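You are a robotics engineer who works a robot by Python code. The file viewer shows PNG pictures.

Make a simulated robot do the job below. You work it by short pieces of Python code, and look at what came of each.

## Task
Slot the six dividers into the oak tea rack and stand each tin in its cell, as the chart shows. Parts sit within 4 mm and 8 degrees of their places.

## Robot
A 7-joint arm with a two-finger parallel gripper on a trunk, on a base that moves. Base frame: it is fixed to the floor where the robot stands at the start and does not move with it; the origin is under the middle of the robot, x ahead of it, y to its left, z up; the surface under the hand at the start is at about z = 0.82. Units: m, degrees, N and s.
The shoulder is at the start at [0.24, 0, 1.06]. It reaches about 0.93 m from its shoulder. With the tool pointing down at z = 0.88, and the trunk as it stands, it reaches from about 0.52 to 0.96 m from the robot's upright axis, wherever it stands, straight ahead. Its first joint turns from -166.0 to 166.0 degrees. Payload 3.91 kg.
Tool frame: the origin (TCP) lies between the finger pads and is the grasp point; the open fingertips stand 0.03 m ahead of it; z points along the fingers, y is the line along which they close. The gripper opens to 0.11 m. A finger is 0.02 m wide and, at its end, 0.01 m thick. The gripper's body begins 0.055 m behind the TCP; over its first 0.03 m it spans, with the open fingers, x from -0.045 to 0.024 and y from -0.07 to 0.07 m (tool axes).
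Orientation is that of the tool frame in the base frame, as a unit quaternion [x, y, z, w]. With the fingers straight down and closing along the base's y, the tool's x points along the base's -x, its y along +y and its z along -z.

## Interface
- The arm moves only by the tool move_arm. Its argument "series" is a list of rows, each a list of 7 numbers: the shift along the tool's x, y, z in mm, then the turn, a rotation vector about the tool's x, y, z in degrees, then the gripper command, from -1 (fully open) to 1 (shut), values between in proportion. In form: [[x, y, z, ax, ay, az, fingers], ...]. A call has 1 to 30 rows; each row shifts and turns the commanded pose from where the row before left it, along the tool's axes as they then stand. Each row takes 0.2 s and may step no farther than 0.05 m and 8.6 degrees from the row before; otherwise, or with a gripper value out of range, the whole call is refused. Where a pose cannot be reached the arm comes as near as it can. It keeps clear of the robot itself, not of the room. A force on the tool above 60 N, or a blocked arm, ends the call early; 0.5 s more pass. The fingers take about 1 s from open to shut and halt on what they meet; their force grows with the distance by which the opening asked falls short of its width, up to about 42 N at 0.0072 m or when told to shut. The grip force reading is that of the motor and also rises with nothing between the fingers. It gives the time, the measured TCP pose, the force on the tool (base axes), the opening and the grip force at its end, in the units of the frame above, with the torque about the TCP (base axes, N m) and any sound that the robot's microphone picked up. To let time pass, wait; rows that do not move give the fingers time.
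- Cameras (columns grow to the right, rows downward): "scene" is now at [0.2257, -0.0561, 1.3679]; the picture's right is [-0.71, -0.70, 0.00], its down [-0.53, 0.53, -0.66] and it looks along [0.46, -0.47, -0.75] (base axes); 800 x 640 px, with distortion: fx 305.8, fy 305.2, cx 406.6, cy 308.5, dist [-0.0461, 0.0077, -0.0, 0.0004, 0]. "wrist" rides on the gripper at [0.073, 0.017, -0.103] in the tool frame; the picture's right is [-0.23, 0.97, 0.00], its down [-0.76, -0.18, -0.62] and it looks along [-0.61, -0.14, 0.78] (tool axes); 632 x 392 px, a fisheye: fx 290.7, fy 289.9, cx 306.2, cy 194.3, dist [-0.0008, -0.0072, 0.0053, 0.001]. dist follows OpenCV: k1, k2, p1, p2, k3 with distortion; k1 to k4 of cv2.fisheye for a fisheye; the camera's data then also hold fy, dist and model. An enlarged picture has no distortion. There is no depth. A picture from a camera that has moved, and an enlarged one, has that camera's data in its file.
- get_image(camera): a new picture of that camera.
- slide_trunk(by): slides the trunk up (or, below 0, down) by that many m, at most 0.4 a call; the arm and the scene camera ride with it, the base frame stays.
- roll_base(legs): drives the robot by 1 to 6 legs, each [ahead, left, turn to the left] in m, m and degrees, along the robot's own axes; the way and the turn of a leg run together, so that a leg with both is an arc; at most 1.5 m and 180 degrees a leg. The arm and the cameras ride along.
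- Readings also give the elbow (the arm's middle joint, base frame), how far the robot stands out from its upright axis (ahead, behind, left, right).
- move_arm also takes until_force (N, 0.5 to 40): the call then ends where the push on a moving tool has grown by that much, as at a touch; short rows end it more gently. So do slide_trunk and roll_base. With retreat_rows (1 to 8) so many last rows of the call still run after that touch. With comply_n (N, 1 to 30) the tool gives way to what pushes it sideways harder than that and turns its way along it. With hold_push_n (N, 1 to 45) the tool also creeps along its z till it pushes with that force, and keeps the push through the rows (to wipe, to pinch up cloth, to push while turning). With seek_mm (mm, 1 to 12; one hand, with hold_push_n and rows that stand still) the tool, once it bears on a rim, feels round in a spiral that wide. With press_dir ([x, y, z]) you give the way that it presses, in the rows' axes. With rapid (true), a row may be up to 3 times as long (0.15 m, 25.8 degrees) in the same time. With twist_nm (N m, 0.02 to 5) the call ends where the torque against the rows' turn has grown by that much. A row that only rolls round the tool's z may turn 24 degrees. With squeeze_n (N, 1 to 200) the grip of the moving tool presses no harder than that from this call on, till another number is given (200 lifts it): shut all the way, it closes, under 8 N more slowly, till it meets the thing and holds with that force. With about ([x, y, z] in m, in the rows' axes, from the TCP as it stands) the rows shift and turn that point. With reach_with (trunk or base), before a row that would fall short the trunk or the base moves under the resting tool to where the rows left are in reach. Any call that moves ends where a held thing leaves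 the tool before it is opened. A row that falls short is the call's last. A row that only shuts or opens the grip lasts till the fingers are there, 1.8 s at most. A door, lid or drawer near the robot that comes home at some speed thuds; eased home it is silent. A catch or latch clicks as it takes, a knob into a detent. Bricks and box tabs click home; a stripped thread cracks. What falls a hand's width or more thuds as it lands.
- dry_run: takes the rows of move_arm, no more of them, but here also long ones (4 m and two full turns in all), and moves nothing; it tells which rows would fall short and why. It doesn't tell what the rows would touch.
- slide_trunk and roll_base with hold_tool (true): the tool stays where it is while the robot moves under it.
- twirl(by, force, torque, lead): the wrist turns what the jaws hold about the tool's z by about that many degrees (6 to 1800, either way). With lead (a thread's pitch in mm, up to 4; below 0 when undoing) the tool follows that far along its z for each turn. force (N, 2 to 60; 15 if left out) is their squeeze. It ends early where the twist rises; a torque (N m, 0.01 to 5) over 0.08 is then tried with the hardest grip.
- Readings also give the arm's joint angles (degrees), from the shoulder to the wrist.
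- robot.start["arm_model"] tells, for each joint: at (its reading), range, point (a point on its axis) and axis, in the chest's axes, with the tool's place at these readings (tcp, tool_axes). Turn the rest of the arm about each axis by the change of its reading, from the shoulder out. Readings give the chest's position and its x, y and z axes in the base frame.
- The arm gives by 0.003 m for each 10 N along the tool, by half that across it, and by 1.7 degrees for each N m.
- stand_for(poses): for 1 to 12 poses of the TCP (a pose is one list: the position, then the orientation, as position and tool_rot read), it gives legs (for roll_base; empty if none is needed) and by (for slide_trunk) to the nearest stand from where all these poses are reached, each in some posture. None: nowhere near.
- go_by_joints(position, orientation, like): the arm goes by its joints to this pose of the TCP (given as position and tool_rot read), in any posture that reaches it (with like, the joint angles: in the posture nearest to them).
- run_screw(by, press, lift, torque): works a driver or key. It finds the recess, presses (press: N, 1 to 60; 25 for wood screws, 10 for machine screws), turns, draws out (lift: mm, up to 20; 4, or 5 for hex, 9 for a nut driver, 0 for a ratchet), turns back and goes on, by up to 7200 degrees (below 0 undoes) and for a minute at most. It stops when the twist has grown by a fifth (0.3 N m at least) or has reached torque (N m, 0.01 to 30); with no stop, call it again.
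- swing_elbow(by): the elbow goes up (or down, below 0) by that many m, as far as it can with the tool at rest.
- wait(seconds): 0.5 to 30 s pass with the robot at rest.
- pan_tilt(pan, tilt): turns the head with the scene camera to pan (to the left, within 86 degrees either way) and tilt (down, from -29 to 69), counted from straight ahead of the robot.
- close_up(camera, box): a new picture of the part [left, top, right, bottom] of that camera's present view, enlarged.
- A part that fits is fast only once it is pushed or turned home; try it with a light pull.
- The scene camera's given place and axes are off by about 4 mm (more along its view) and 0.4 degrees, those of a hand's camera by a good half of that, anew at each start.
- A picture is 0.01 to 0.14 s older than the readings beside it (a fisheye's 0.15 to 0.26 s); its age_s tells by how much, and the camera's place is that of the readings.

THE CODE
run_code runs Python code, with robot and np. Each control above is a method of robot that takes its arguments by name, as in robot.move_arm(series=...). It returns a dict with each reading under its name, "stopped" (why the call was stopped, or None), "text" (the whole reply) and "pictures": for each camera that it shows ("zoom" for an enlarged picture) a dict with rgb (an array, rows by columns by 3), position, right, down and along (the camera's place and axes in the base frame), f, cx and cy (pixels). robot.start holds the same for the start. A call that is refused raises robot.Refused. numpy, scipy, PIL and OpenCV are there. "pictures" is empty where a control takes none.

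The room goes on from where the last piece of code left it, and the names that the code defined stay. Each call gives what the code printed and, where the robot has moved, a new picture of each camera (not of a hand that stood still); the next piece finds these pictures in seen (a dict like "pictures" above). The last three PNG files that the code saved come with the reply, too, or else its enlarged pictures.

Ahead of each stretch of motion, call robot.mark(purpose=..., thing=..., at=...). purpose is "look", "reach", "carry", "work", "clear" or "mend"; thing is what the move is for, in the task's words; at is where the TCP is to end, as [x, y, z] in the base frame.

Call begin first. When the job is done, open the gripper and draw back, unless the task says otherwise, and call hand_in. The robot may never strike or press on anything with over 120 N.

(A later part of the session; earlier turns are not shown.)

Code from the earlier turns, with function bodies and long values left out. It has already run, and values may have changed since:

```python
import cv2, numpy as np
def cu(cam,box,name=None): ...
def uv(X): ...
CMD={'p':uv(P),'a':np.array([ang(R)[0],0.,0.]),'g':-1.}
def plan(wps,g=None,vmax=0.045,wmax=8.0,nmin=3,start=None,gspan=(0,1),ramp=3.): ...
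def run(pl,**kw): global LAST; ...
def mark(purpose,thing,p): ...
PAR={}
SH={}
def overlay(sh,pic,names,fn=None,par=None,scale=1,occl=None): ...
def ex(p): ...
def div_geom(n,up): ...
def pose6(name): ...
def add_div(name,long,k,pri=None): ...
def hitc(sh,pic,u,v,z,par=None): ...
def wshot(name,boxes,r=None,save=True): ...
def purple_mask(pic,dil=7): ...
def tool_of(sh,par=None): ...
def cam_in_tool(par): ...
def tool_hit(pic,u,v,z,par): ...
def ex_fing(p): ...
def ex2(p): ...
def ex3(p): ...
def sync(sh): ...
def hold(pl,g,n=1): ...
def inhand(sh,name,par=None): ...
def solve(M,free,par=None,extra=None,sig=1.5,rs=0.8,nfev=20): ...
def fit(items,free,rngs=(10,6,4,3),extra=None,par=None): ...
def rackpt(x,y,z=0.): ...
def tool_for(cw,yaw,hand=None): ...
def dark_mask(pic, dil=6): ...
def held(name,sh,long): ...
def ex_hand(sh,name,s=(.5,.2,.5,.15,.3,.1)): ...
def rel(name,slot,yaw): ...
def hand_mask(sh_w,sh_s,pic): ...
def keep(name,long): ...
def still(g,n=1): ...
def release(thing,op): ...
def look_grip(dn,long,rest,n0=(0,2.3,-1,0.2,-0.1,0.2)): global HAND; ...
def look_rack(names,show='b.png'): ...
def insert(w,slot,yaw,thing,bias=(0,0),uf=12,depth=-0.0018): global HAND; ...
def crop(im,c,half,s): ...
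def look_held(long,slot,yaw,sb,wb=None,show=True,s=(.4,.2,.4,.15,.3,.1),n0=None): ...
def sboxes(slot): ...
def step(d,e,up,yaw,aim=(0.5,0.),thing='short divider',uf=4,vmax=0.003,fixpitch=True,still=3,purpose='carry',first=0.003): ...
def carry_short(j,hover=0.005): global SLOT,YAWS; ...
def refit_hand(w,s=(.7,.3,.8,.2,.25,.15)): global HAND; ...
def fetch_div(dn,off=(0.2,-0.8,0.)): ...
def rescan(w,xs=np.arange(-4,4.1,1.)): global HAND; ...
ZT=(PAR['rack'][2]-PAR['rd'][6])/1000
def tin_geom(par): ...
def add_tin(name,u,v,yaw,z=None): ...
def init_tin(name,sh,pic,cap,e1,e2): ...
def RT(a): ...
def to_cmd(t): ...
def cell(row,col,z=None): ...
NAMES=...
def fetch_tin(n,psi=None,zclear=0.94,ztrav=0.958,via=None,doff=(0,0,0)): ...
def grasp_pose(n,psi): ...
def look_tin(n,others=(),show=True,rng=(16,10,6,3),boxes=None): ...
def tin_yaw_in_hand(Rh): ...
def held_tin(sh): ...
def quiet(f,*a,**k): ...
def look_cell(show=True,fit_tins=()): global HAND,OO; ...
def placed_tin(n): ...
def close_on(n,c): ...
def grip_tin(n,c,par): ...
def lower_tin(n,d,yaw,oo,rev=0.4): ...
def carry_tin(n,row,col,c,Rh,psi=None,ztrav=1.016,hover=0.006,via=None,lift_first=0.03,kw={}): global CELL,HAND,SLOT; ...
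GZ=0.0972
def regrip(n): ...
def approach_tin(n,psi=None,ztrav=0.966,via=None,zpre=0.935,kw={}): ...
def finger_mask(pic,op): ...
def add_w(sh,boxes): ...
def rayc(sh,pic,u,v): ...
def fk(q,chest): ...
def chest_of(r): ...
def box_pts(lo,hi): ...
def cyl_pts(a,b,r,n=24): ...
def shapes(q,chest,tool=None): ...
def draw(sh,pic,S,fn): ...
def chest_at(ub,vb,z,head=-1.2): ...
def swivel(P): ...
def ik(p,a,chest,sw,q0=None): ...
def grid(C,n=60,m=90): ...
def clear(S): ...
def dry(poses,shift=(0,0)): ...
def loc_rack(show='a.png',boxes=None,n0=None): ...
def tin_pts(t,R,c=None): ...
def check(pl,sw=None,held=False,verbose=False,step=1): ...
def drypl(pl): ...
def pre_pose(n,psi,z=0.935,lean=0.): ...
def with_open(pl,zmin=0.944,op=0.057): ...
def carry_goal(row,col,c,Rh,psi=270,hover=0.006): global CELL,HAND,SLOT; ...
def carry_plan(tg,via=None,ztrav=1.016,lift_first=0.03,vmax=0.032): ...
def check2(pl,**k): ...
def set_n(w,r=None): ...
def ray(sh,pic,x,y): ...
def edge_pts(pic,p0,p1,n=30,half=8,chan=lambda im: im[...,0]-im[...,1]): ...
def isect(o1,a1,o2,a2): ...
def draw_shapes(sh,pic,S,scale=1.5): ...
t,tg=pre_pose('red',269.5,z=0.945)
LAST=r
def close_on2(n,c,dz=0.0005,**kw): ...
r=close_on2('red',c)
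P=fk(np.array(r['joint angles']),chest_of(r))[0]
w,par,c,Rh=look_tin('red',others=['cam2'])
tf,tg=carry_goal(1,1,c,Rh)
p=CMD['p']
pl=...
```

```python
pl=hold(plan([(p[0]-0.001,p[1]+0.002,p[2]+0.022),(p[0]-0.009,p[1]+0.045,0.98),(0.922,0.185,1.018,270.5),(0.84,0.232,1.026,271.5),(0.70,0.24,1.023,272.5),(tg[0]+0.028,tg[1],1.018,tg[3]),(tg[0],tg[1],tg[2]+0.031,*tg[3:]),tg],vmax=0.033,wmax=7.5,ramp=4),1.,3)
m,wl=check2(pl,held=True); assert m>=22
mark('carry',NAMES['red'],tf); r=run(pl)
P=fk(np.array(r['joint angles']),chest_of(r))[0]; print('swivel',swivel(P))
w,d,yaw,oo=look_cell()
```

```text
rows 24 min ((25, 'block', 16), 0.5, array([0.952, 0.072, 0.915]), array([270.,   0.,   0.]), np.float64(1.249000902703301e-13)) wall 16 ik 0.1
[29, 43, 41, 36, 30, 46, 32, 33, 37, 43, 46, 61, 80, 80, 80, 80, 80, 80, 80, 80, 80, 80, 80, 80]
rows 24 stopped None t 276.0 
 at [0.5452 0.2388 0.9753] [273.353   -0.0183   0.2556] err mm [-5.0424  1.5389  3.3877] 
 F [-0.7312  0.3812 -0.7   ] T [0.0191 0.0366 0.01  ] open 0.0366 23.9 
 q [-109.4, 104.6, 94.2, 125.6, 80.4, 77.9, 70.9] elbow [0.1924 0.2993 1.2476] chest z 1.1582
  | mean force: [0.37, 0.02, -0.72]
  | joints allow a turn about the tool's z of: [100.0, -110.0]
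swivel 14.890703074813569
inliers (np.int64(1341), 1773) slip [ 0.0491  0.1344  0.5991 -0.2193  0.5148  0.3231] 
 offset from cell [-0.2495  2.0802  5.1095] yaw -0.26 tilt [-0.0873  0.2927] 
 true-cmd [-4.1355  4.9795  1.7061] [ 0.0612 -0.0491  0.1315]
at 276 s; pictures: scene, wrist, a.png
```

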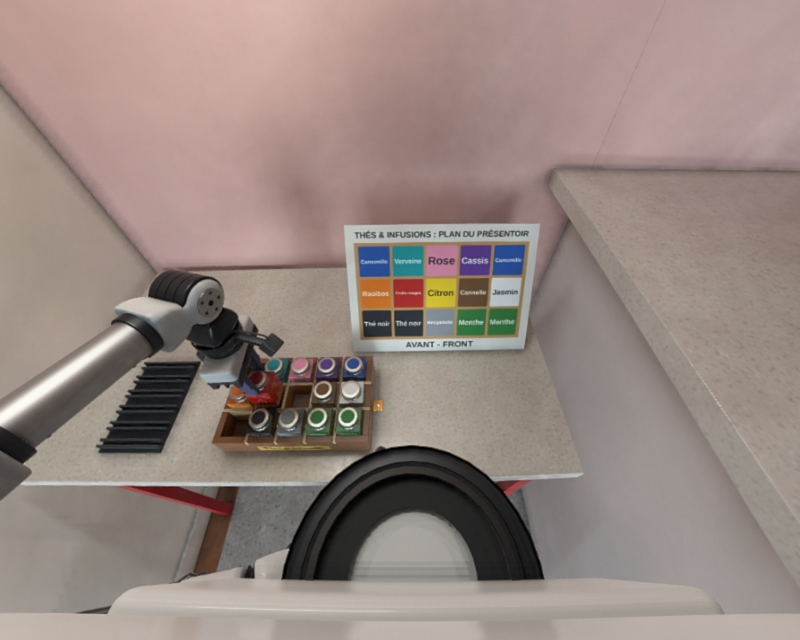

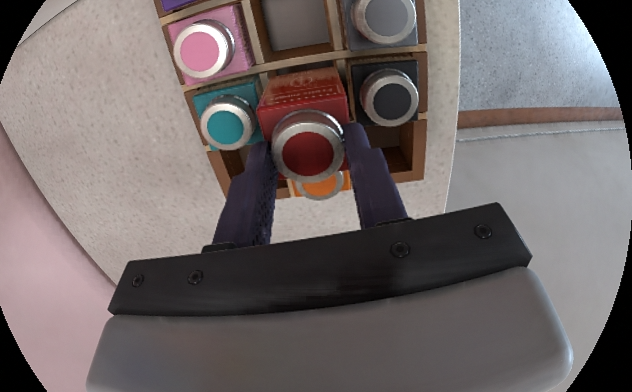

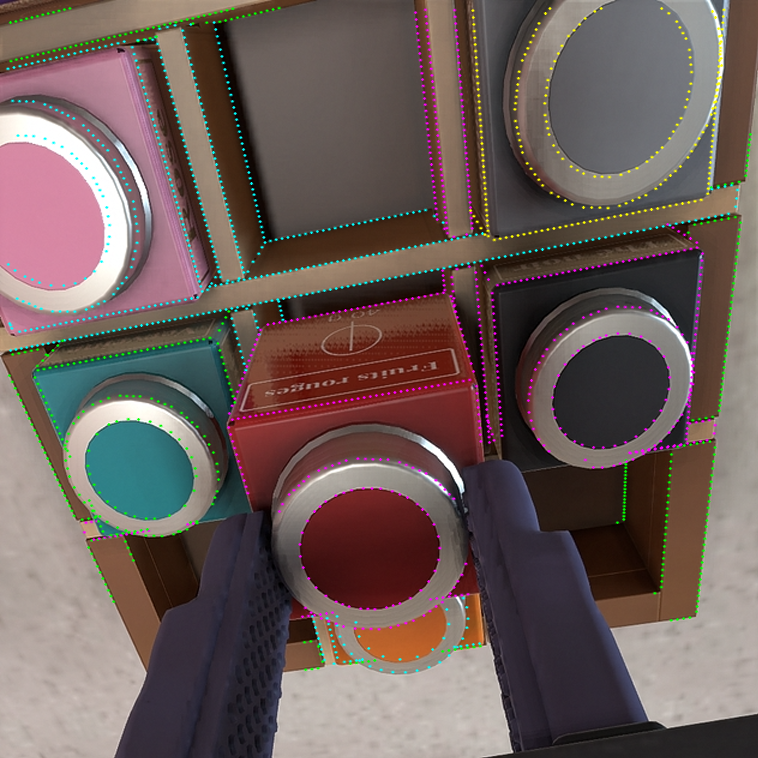

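```python
if lower_tin('red',d,yaw,oo,rev=0.5):
    release(NAMES['red'],0.045); placed_tin('red')
    P=fk(np.array(LAST['joint angles']),chest_of(LAST))[0]; print('swivel',swivel(P))
    t,tg=pre_pose('cam2',269.5,z=0.945); p=CMD['p']; a=CMD['a']; print(tg)
    pl=with_open(plan([(p[0],p[1],0.944),(p[0]+0.035,p[1]-0.006,0.984),(0.70,0.19,1.046,272),(0.83,0.145,1.072,270.5),(0.925,0.085,1.066,269.5),(tg[0]-0.003,tg[1]+0.022,1.005),tg],vmax=0.034,wmax=7.5,ramp=3.8))
    m,wl=check2(pl); drypl(pl)
```

```text
rows 13 stopped None t 279.1 
 at [0.5452 0.2366 0.9249] [273.353   -0.0183   0.2556] err mm [-5.3058  0.5503  2.5972] 
 F [-0.6395  0.0325 -0.6   ] T [-0.0075  0.0066 -0.03  ] open 0.0366 24.7 
 q [-107.7, 101.4, 100.7, 125.7, 86.9, 74.5, 69.0] elbow [0.2033 0.3081 1.2251] chest z 1.1582
  | joints allow a turn about the tool's z of: [100.0, -240.0]
short of the floor by -0.8 mm
rows 1 stopped None t 279.9 
 at [0.5451 0.2366 0.9248] [273.353   -0.0183   0.2556] err mm [-5.3806  0.6167  2.4972] 
 F [ 0.4079 -0.8964 -0.4   ] T [-0.0133 -0.015   0.02  ] open 0.0448 0.1 
 q [-107.7, 101.4, 100.7, 125.7, 86.9, 74.5, 69.1] elbow [0.202  0.3083 1.2213] chest z 1.1582
  | mean force: [-0.15, -0.1, -0.38]
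  | joints allow a turn about the tool's z of: [100.0, -240.0]
swivel 15.045785264165911
[  0.9459  -0.0267   0.945  269.5     -0.15     0.    ]
rows 25 min ((12, 'fing', 63), 14.5, array([0.905, 0.103, 1.07 ]), array([270.,   0.,   0.]), np.float64(8.881784197001252e-13)) wall 26 ik 0.0
[80, 80, 80, 80, 80, 80, 80, 74, 63, 56, 45, 43, 30, 15, 24, 32, 27, 30, 33, 34, 35, 35, 35, 35, 35]
every row is in reach
at 280 s; pictures: scene, wrist
```

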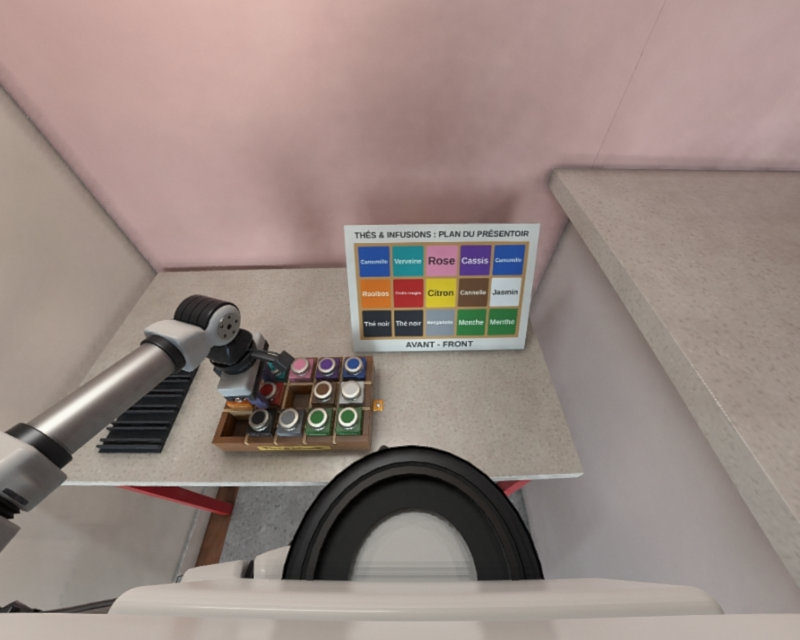

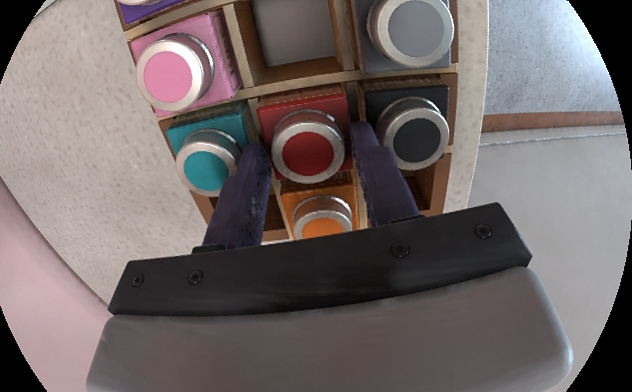

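```python
pl=with_open(plan([(p[0],p[1],0.944),(p[0]+0.035,p[1]-0.005,0.984),(0.70,0.20,1.046,272),(0.84,0.158,1.072,270.5),(0.93,0.108,1.066,269.5),(tg[0]-0.001,tg[1]+0.035,1.01),tg],vmax=0.034,wmax=7.5,ramp=3.8))
m,wl=check2(pl); drypl(pl)
if m>=24:
    mark('reach',NAMES['cam2'],t); r=run(pl); w,par,c,Rh=look_tin('cam2',others=['cit'])
    P=fk(np.array(r['joint angles']),chest_of(r))[0]; print('swivel',swivel(P),P[5])
```

```text
rows 25 min ((23, 'fing', 52), 14.5, array([0.916, 0.117, 1.069]), array([270.,   0.,   0.]), np.float64(4.440892098500626e-13)) wall 26 ik 0.0
[80, 80, 80, 80, 80, 80, 80, 80, 73, 63, 56, 46, 45, 30, 34, 31, 31, 33, 34, 35, 35, 35, 35, 35, 35]
every row is in reach
at 280 s; pictures: scene, wrist
```

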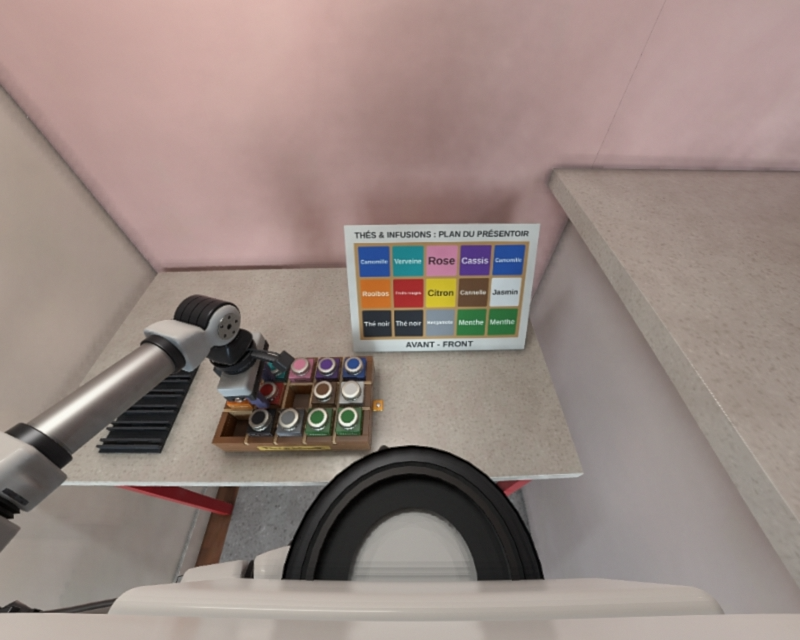

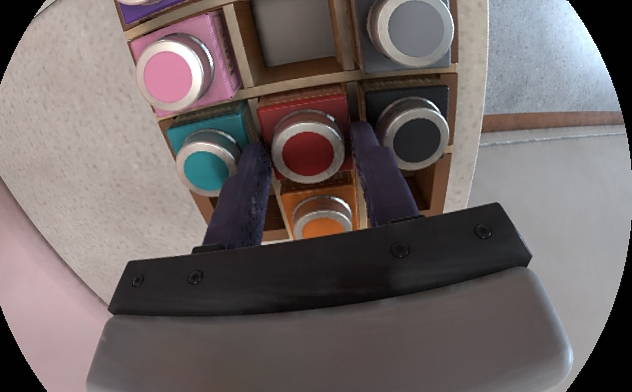

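```python
pl=with_open(plan([(p[0],p[1],0.944),(p[0]+0.035,p[1]-0.005,0.984),(0.70,0.20,1.046,272),(0.84,0.16,1.072,270.5),(0.932,0.114,1.066,269.5),(tg[0]-0.001,tg[1]+0.035,1.01),tg],vmax=0.034,wmax=7.5,ramp=3.8))
m,wl=check2(pl)
if m>=24:
    mark('reach',NAMES['cam2'],t); r=run(pl); w,par,c,Rh=look_tin('cam2',others=['cit'])
    P=fk(np.array(r['joint angles']),chest_of(r))[0]; print('swivel',swivel(P),P[5])
```

```text
rows 26 min ((28, 'fing', 50), 15.0, array([0.918, 0.127, 1.07 ]), array([270.,   0.,   0.]), np.float64(2.220446049250313e-13)) wall 26 ik 0.0
[80, 80, 80, 80, 80, 80, 80, 80, 76, 67, 62, 51, 46, 42, 28, 36, 30, 32, 34, 34, 35, 35, 35, 35, 35, 35]
rows 26 stopped None t 285.2 
 at [ 0.9393 -0.0272  0.9522] [269.2869   0.2674   0.3896] err mm [-6.5728 -0.4826  7.2   ] 
 F [-0.216   0.0579 -0.2   ] T [-0.0167  0.0415  0.    ] open 0.0567 0.0 
 q [-30.0, 95.7, 101.0, 56.4, 79.1, 83.6, 64.3] elbow [0.6021 0.0993 1.1863] chest z 1.1582
  | mean force: [0.24, 0.12, -0.06]
  | joints allow a turn about the tool's z of: [100.0, -240.0]
n 211 med 0.34
cam2 seen [942.2881 -25.2498 812.2251 -12.8734   0.2902  -0.0601] was [942.3136 -25.5787 815.1967 -13.4547] 
  in tool [ -1.33     0.7099 134.8257] angles [-102.3384    0.3533    0.36  ]
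swivel 12.378611454355141 [ 0.939  -0.0265  1.1567]
at 285 s; pictures: scene, wrist, a.png
```

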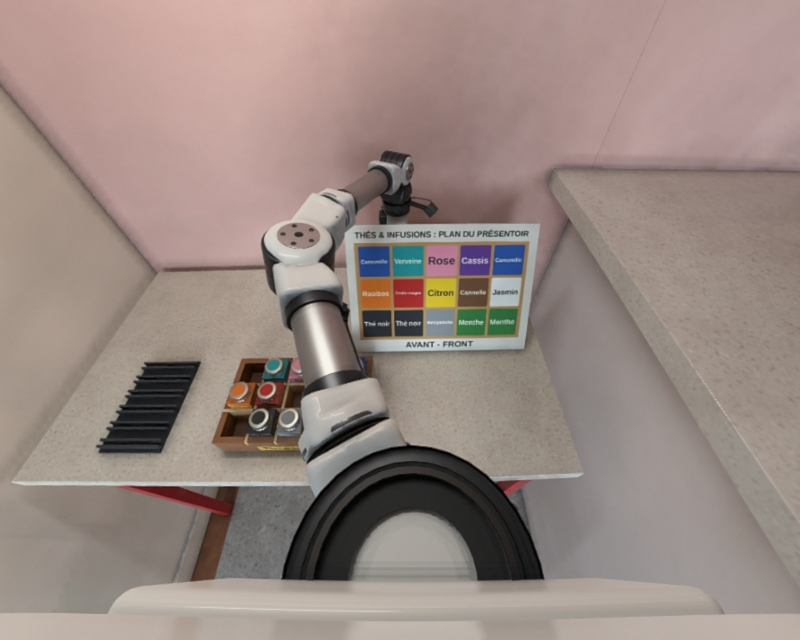

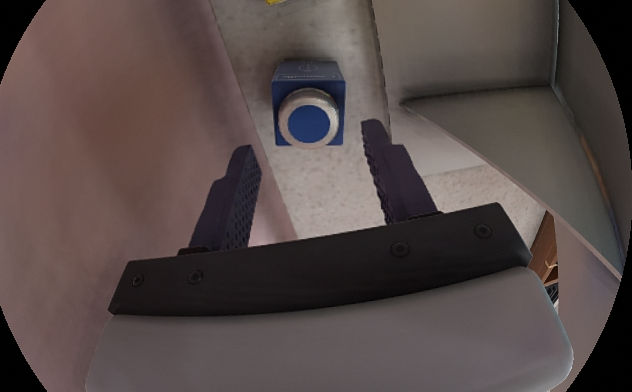

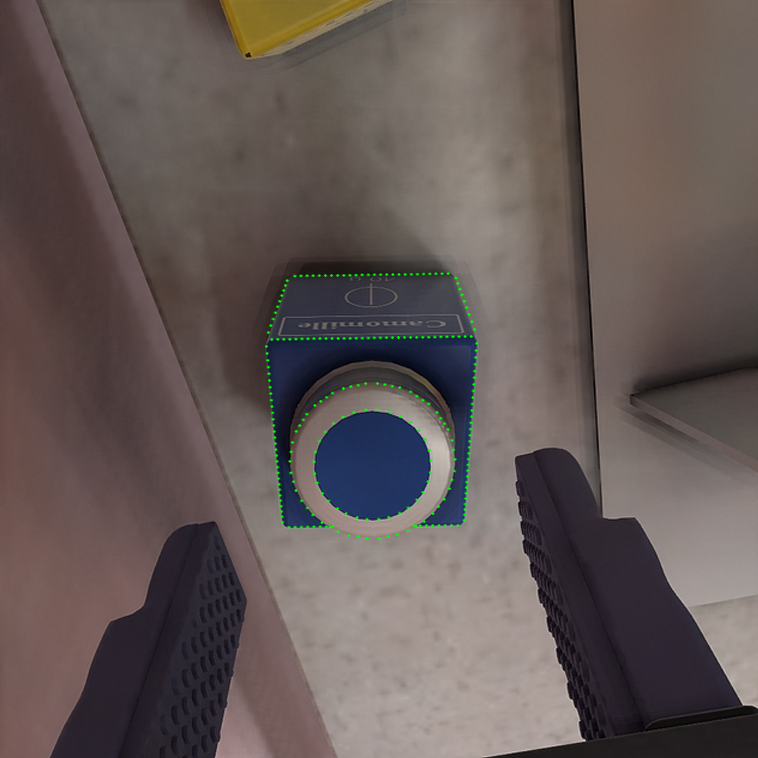

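```python
r=close_on2('cam2',c,dz=0.0006)
P=fk(np.array(r['joint angles']),chest_of(r))[0]; print('swivel',swivel(P),P[5])
PAR['cam2'][:2]=par['cam2'][:2]; PAR['cam2'][3]=par['cam2'][3]
w,par,c,Rh=look_tin('cam2',others=['cit'])
cu('scene',[300,140,460,268],'b.png')
tf,tg=carry_goal(0,0,c,Rh); print(tf,tg); p=CMD['p']; a=CMD['a']
pl=hold(plan([(p[0],p[1]+0.003,p[2]+0.022),(p[0]-0.002,p[1]+0.06,0.975),(0.935,0.165,1.012,270),(0.85,0.24,1.024,273),(0.73,0.28,1.022,279),(tg[0]+0.028,tg[1]-0.002,1.018,tg[3]-0.3),(tg[0],tg[1],tg[2]+0.031,*tg[3:]),tg],vmax=0.034,wmax=7.5,ramp=4),1.,3)
m,wl=check2(pl,held=True); drypl(pl)
```

```text
rows 9 stopped None t 288.2 
 at [ 0.9386 -0.0258  0.9141] [269.2869   0.2674   0.3896] err mm [-6.5926  0.3285  6.1242] 
 F [ 0.3572 -0.0494  0.5   ] T [-0.0357  0.0049  0.    ] open 0.0371 23.8 
 q [-29.7, 92.7, 102.5, 55.9, 80.6, 80.8, 64.5] elbow [0.6005 0.0978 1.1691] chest z 1.1582
  | mean force: [0.0, 0.2, 0.11]
  | joints allow a turn about the tool's z of: [100.0, -240.0]
swivel 12.330007113005301 [ 0.939  -0.0258  1.1182]
n 184 med 0.48
cam2 seen [941.8843 -25.3521 813.4492 -12.8744   0.2727  -0.    ] was [942.2881 -25.2498 815.1967 -12.8734] 
  in tool [-0.4944  0.0272 96.5826] angles [-102.411     0.348     0.3563]
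[  0.6024   0.294    0.9219 282.7757   0.       0.    ] [  0.6053   0.2935   0.9704 282.7757  -0.15     0.    ]
rows 25 min ((11, 'block', 27), 0.5, array([ 0.942, -0.025,  0.914]), array([270.,   0.,   0.]), np.float64(3.3306690738754696e-13)) wall 27 ik 0.0
[15, 32, 33, 32, 31, 31, 29, 41, 42, 29, 35, 51, 65, 78, 80, 80, 80, 80, 80, 80, 80, 80, 80, 80, 80]
every row is in reach
at 288 s; pictures: scene, wrist, a.png, b.png
```

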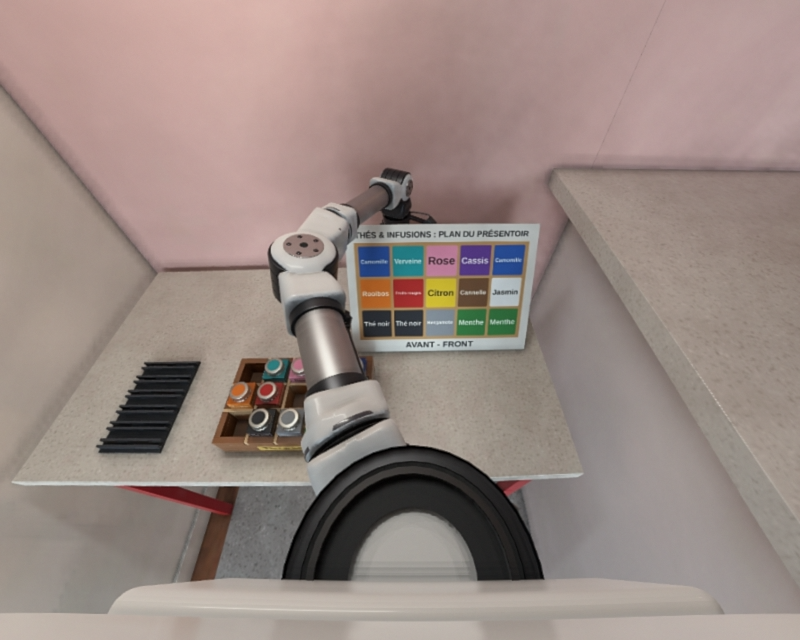

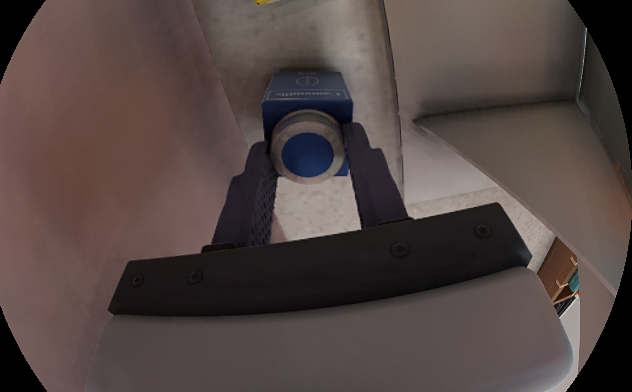

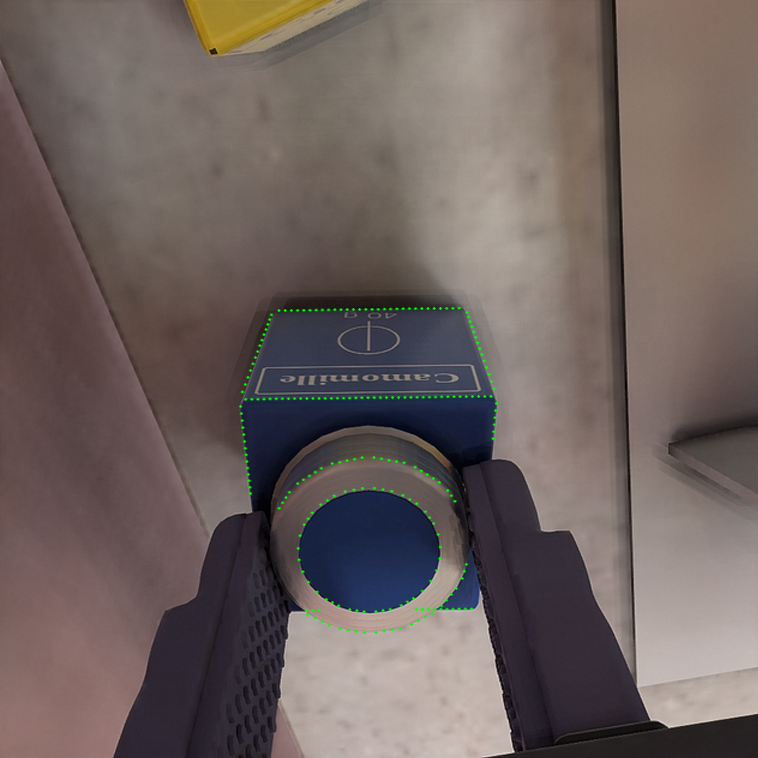

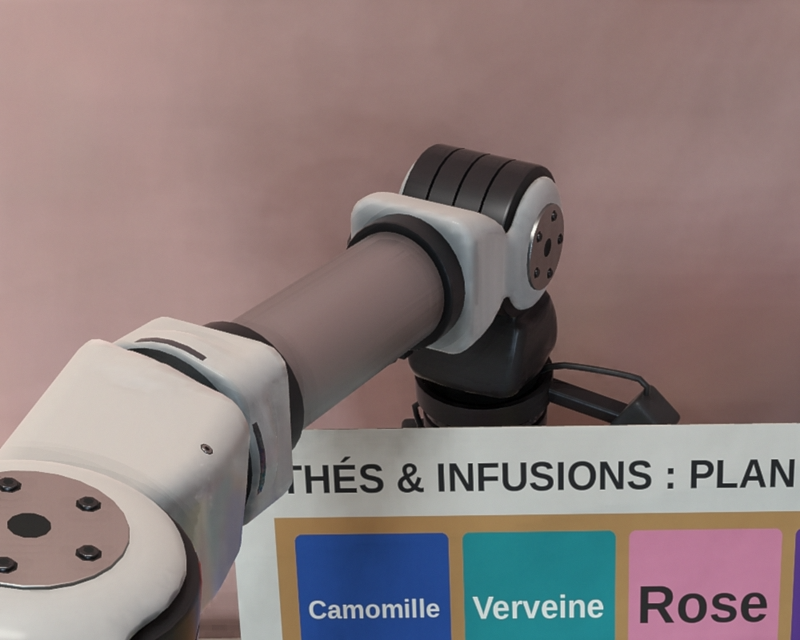

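```python
mark('carry',NAMES['cam2'],tf); r=run(pl)
P=fk(np.array(r['joint angles']),chest_of(r))[0]; print('swivel',swivel(P))
w,d,yaw,oo=look_cell()
```

```text
rows 25 stopped None t 293.3 
 at [0.5994 0.2958 0.9738] [282.5863  -0.0476   0.4106] err mm [-5.9346  2.2787  3.395 ] 
 F [-0.1821 -0.5068 -0.6   ] T [ 0.0357 -0.0049  0.    ] open 0.0371 23.9 
 q [-101.4, 104.0, 97.0, 110.3, 79.2, 78.4, 69.3] elbow [0.2437 0.3087 1.2413] chest z 1.1585
  | mean force: [0.1, 0.24, -1.06]
  | joints allow a turn about the tool's z of: [100.0, -110.0]
swivel 15.446550634561325
inliers (np.int64(1129), 1591) slip [ 0.0399  0.0207 -0.0255 -0.1187  0.0843 -0.2396] 
 offset from cell [-1.1027  2.3222  5.952 ] yaw 0.45 tilt [ 0.405  -0.0976] 
 true-cmd [-5.8306  5.2686  1.9218] [0.2057 0.1055 0.5742]
at 293 s; pictures: scene, wrist, a.png
```

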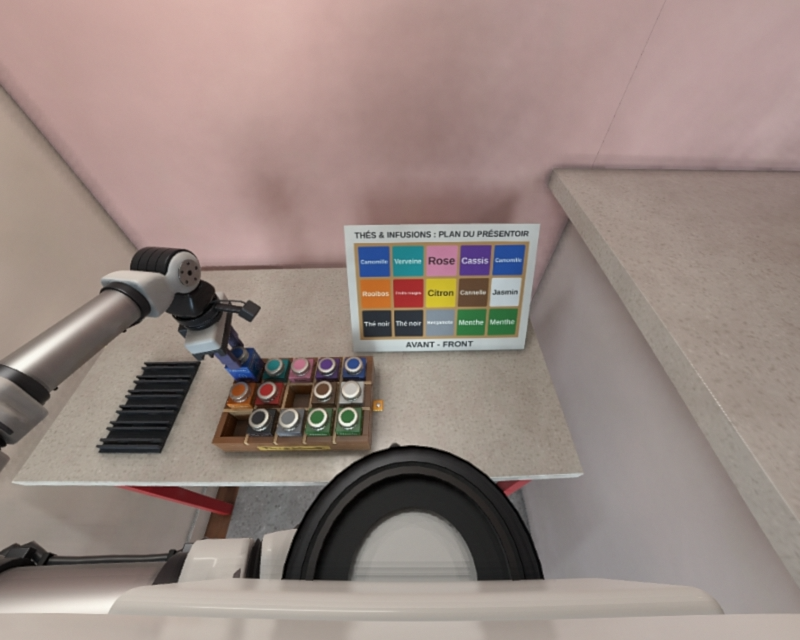

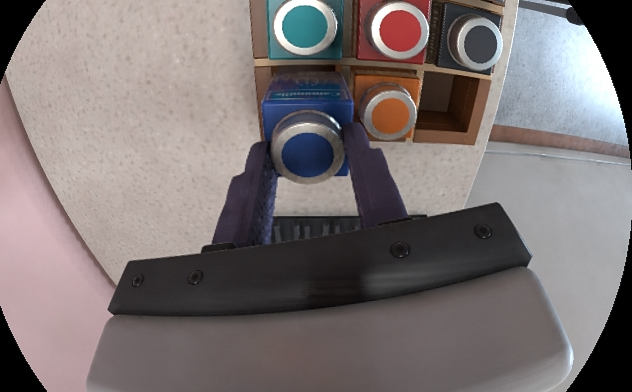

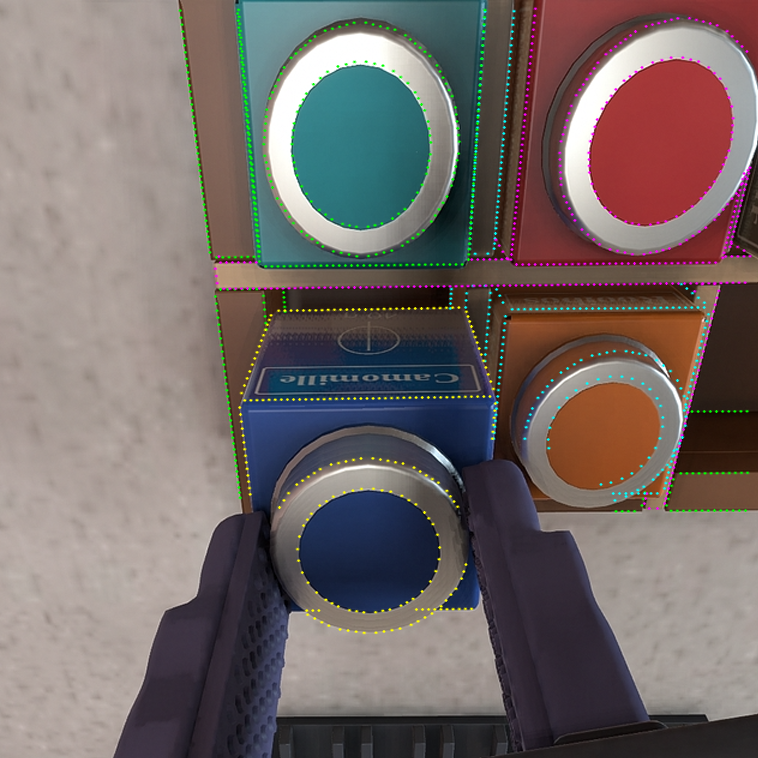

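```python
if lower_tin('cam2',d,yaw,oo,rev=0.4):
    release(NAMES['cam2'],0.045); placed_tin('cam2')
    P=fk(np.array(LAST['joint angles']),chest_of(LAST))[0]; print('swivel',swivel(P))
    t,tg=pre_pose('cit',269.5,z=0.943); tg[:2]+=[0.0015,-0.0005]; p=CMD['p']; a=CMD['a']; print(tg)
    pl=with_open(plan([(p[0],p[1],0.944),(p[0]+0.035,p[1]-0.015,0.984,281.5),(0.73,0.225,1.046,277),(0.845,0.165,1.072,272),(0.936,0.11,1.068,269.5),(0.946,0.0,1.03),(tg[0]+0.005,tg[1]+0.025,0.982),tg],vmax=0.036,wmax=7.5,ramp=3.8))
    m,wl=check2(pl); drypl(pl)
```

```text
rows 13 stopped None t 296.1 
 at [0.6014 0.2928 0.9243] [282.5857   0.1067   0.4605] err mm [-5.0256  0.7982  4.3471] 
 F [-0.0846  1.4117  2.3   ] T [-0.0199 -0.0224  0.    ] open 0.0371 23.2 
 q [-99.9, 100.5, 102.0, 110.2, 84.2, 74.8, 67.9] elbow [0.2462 0.3153 1.2174] chest z 1.1586
  | joints allow a turn about the tool's z of: [100.0, -230.0]
short of the floor by 1.0 mm
rows 1 stopped None t 296.9 
 at [0.6001 0.2922 0.9223] [282.5857   0.1067   0.4605] err mm [-6.3371  0.2237  2.3471] 
 F [0.1906 0.3656 1.3   ] T [0.0265 0.0299 0.    ] open 0.0451 0.1 
 q [-99.9, 100.4, 102.1, 110.2, 84.3, 74.7, 67.9] elbow [0.2475 0.3142 1.2152] chest z 1.1585
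  | mean force: [0.11, 0.53, 0.7]
  | joints allow a turn about the tool's z of: [100.0, -230.0]
swivel 15.459566047827137
[  0.9326  -0.128    0.943  269.5     -0.15     0.    ]
rows 26 min ((22, 'body', 39), 22.0, array([ 0.93 , -0.124,  0.952]), array([270.,   0.,   0.]), np.float64(2.3592239273284576e-13)) wall 26 ik 0.0
[80, 80, 80, 80, 80, 80, 79, 66, 75, 64, 47, 45, 30, 40, 33, 34, 35, 33, 30, 27, 24, 22, 23, 23, 23, 23]
every row is in reach
at 297 s; pictures: scene, wrist
```

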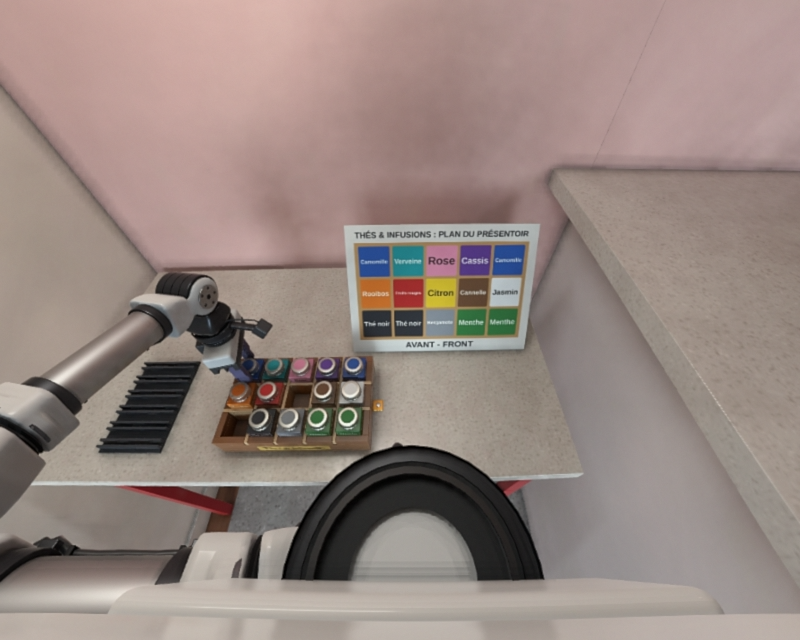

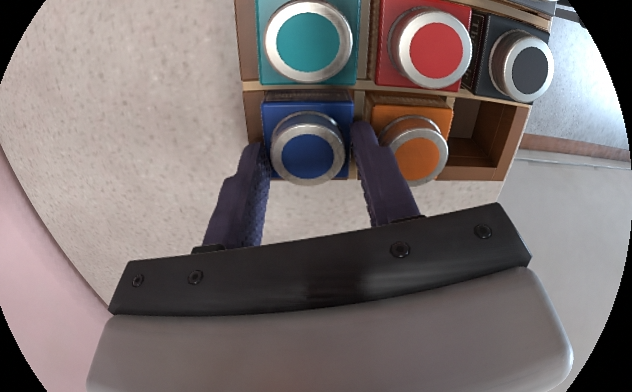

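```python
mark('reach',NAMES['cit'],t); r=run(pl); w,par,c,Rh=look_tin('cit',others=['noir2'])
P=fk(np.array(r['joint angles']),chest_of(r))[0]; print('swivel',swivel(P),P[5])
ch=chest_of(r); q1,e=ik(np.r_[par['cit'][:2]/1000,0.912],[269.5,0,0],ch,swivel(P),r['joint angles']); S=shapes(q1,ch); print(clear(S), clear({k:S[k] for k in ['fore']}), fk(q1,ch)[0][[3,5]])
```

```text
rows 26 stopped None t 302.2 
 at [ 0.926  -0.1304  0.9496] [269.3953  -0.0672   0.1474] err mm [-6.5946 -2.3917  6.6   ] 
 F [-0.2173  1.262   0.8   ] T [-0.0075  0.0066 -0.01  ] open 0.0569 0.1 
 q [-22.3, 95.9, 101.3, 58.9, 79.1, 83.4, 54.2] elbow [0.6167 0.055  1.1881] chest z 1.1585
  | mean force: [0.1, 0.06, -0.03]
  | joints allow a turn about the tool's z of: [110.0, -230.0]
n 244 med 0.29
cit seen [ 927.2478 -125.4517  812.7881    6.6158   -0.1072   -0.0368] was [ 927.5389 -126.3269  815.3198    7.2508] 
  in tool [ -1.9157   1.896  132.2645] angles [-82.8821  -0.1275   0.1173]
swivel 12.730348507813222 [ 0.9256 -0.1294  1.1543]
(9, 'block', 42) (17, 'fore', 168) [[ 0.6181  0.055   1.1693]
 [ 0.9273 -0.1254  1.117 ]]
at 302 s; pictures: scene, wrist, a.png
```

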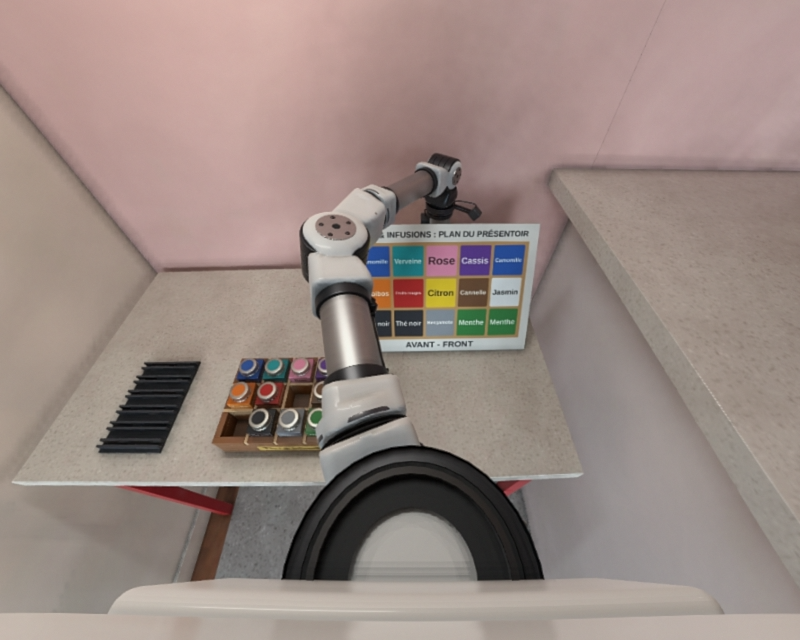

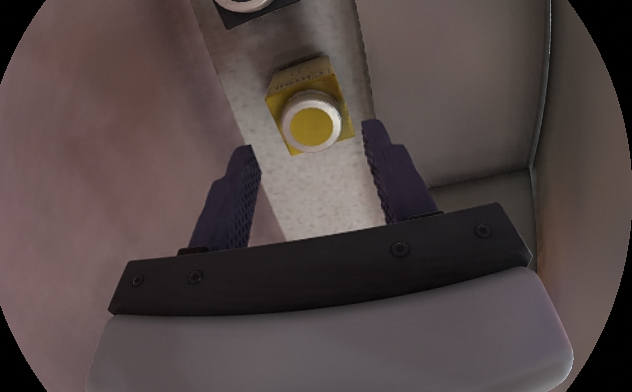

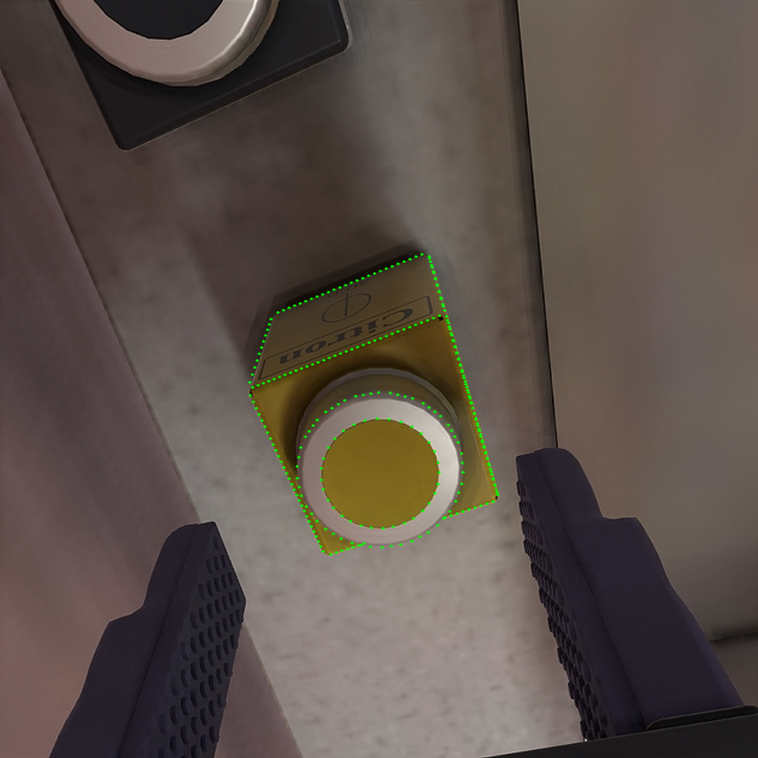

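```python
CIT=(w,par,c.copy(),Rh.copy()); wc=w
pn=add_w(wc,[[150,0,350,90]]); pbig=SH[wc]['pics'][1]
# start from the near top corners of the black tin's body
p0=SH[wc]['pics'][0]; 
A_=hitc(wc,p0,123/1.2,150/1.2,ZT+0.060); B_=hitc(wc,p0,351/1.2,46/1.2,ZT+0.060); print(A_,B_,np.linalg.norm(A_-B_))
e=(A_-B_)/np.linalg.norm(A_-B_); ctr=(A_+B_)/2+np.array([e[1],-e[0],0])*0.0232; yaw0=np.degrees(np.arctan2(e[1],e[0])); print(ctr,yaw0)
add_tin('noir2',ctr[0],ctr[1],yaw0,z=par['cit'][2]/1000)
quiet(fit,[(wc,'noir2',['noir2','cit'])],['noir2'],rngs=(16,10,6,3)); print(PAR['noir2']); overlay(wc,pbig,['noir2'],'b.png',scale=1.2); PAR['noir2'][2]=ZT*1000
r=close_on2('cit',c,dz=0.0008)
P=fk(np.array(r['joint angles']),chest_of(r))[0]; print('swivel',swivel(P),P[5])
PAR['cit'][:2]=par['cit'][:2]; PAR['cit'][3]=par['cit'][3]
w,par,c,Rh=look_tin('cit',others=['noir2'])
tf,tg=carry_goal(1,2,c,Rh); print(tf,tg); p=CMD['p']; a=CMD['a']
pl=hold(plan([(p[0]+0.003,p[1]+0.004,p[2]+0.022),(0.944,p[1]+0.07,0.98),(0.944,0.06,1.02,269.5),(0.92,0.165,1.045,269),(0.83,0.205,1.048,268),(0.70,0.2,1.034,265),(tg[0]+0.028,tg[1]+0.003,1.018,tg[3]+0.2),(tg[0],tg[1],tg[2]+0.031,*tg[3:]),tg],vmax=0.039,wmax=7.5,ramp=4),1.,3)
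m,wl=check2(pl,held=True); drypl(pl)
```

```text
[ 0.9601 -0.1943  0.8756] [ 0.915  -0.199   0.8756] 0.04530851136054262
[ 0.94   -0.2197  0.8756] 5.877796940815648
[ 940.8191 -219.5069  813.0882    6.2315    0.008    -0.0058]
rows 9 stopped None t 305.0 
 at [ 0.9251 -0.1277  0.9157] [269.395    0.0802   0.2146] err mm [-5.6507 -0.9074  6.9615] 
 F [-0.4235 -0.0254  0.3   ] T [-0.0473 -0.0383  0.01  ] open 0.0367 24.3 
 q [-22.5, 93.3, 102.7, 59.2, 80.7, 80.7, 54.0] elbow [0.6168 0.0589 1.1743] chest z 1.1585
  | mean force: [-0.08, -0.01, -0.02]
  | joints allow a turn about the tool's z of: [110.0, -230.0]
swivel 12.693310440384606 [ 0.924  -0.1273  1.1199]
n 213 med 0.38
cit seen [ 926.7646 -126.1768  812.805     6.3893   -0.0422    0.3974] was [ 927.2478 -125.4517  815.3198    6.6158] 
  in tool [-0.0307  0.3759 97.9887] angles [-83.1051  -0.0486   0.5432]
[  0.5475   0.1824   0.9233 263.4698   0.       0.    ] [  0.5514   0.182    0.9718 263.4698  -0.15     0.    ]
rows 26 min ((12, 'block', 42), 0.5, array([ 0.928, -0.126,  0.916]), array([270.,   0.,   0.]), np.float64(3.3306690738754696e-13)) wall 28 ik 0.0
[17, 26, 29, 32, 33, 33, 33, 32, 27, 39, 55, 57, 57, 55, 76, 80, 78, 70, 80, 80, 80, 80, 80, 80, 80, 80]
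every row is in reach
at 305 s; pictures: scene, wrist, b.png, a.png
```

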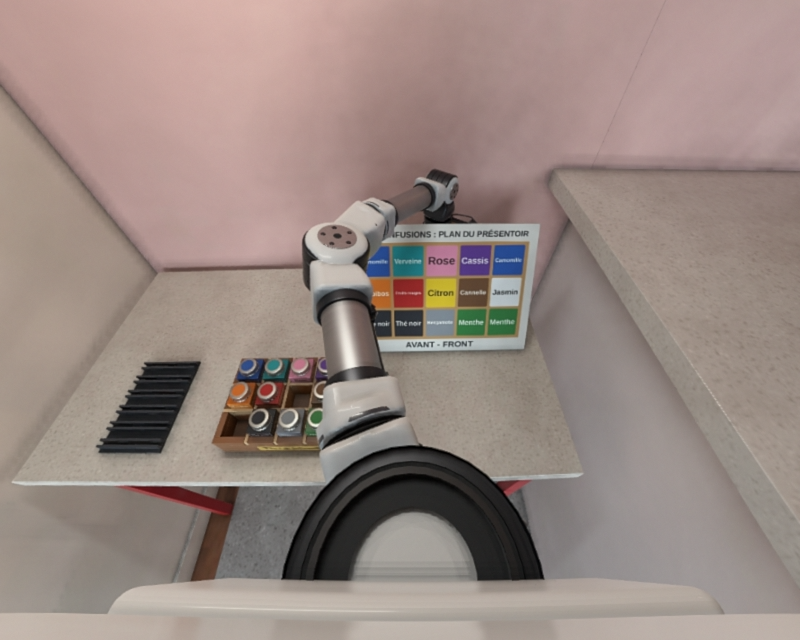

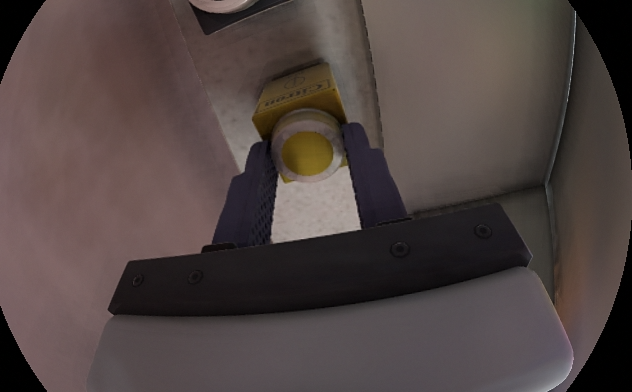

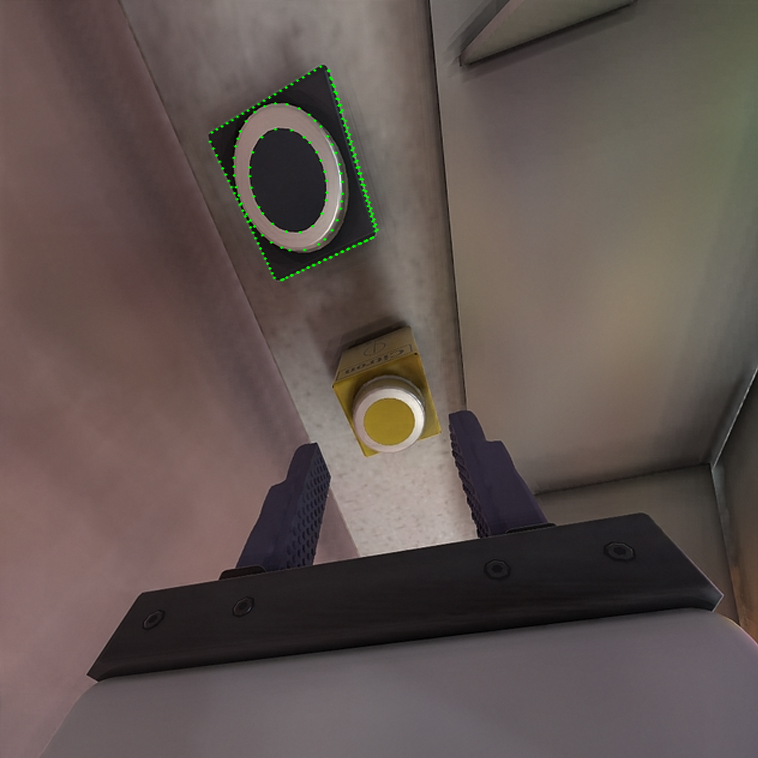

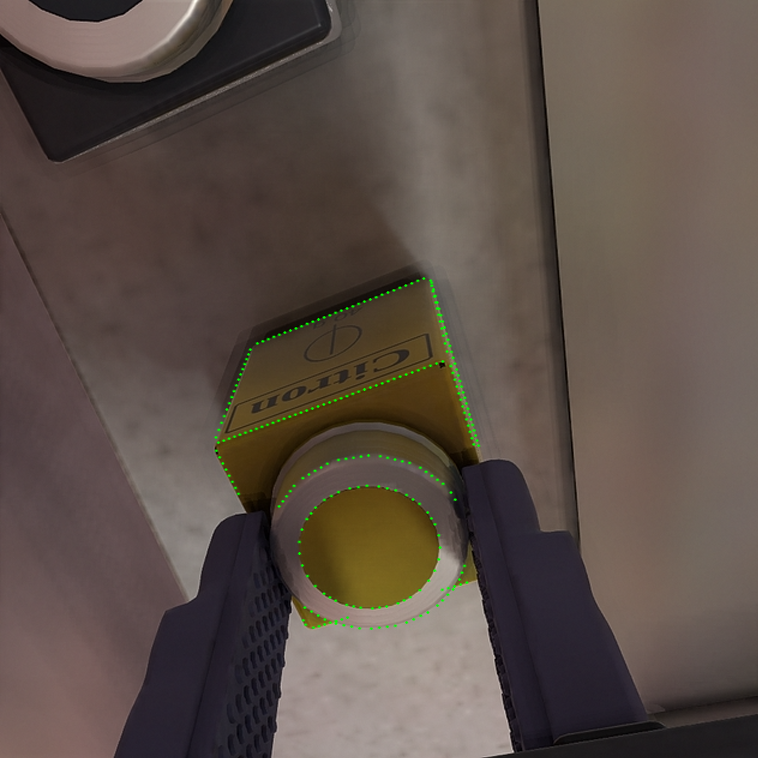

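```python
mark('carry',NAMES['cit'],tf); r=run(pl)
P=fk(np.array(r['joint angles']),chest_of(r))[0]; print('swivel',swivel(P))
w,d,yaw,oo=look_cell()
```

```text
rows 26 stopped None t 310.3 
 at [0.5457 0.1826 0.9752] [263.0908  -0.007    0.3622] err mm [-5.7195  0.5783  3.389 ] 
 F [-0.4983  0.041  -0.8   ] T [ 0.0133  0.015  -0.02  ] open 0.0366 24.2 
 q [-106.5, 105.6, 93.3, 132.4, 80.7, 76.9, 71.3] elbow [0.2117 0.3015 1.2533] chest z 1.1587
  | mean force: [-0.09, -0.14, -1.05]
  | joints allow a turn about the tool's z of: [100.0, -80.0]
swivel 15.597331101998021
inliers (np.int64(936), 1468) slip [ 0.0661  0.2014 -0.2623 -0.1622 -0.1617  0.0759] 
 offset from cell [-0.589   1.2606  6.0476] yaw -0.09 tilt [0.414  0.5578] 
 true-cmd [-4.4039  4.0161  1.785 ] [-0.0151 -0.1458  0.0926]
at 310 s; pictures: scene, wrist, a.png
```

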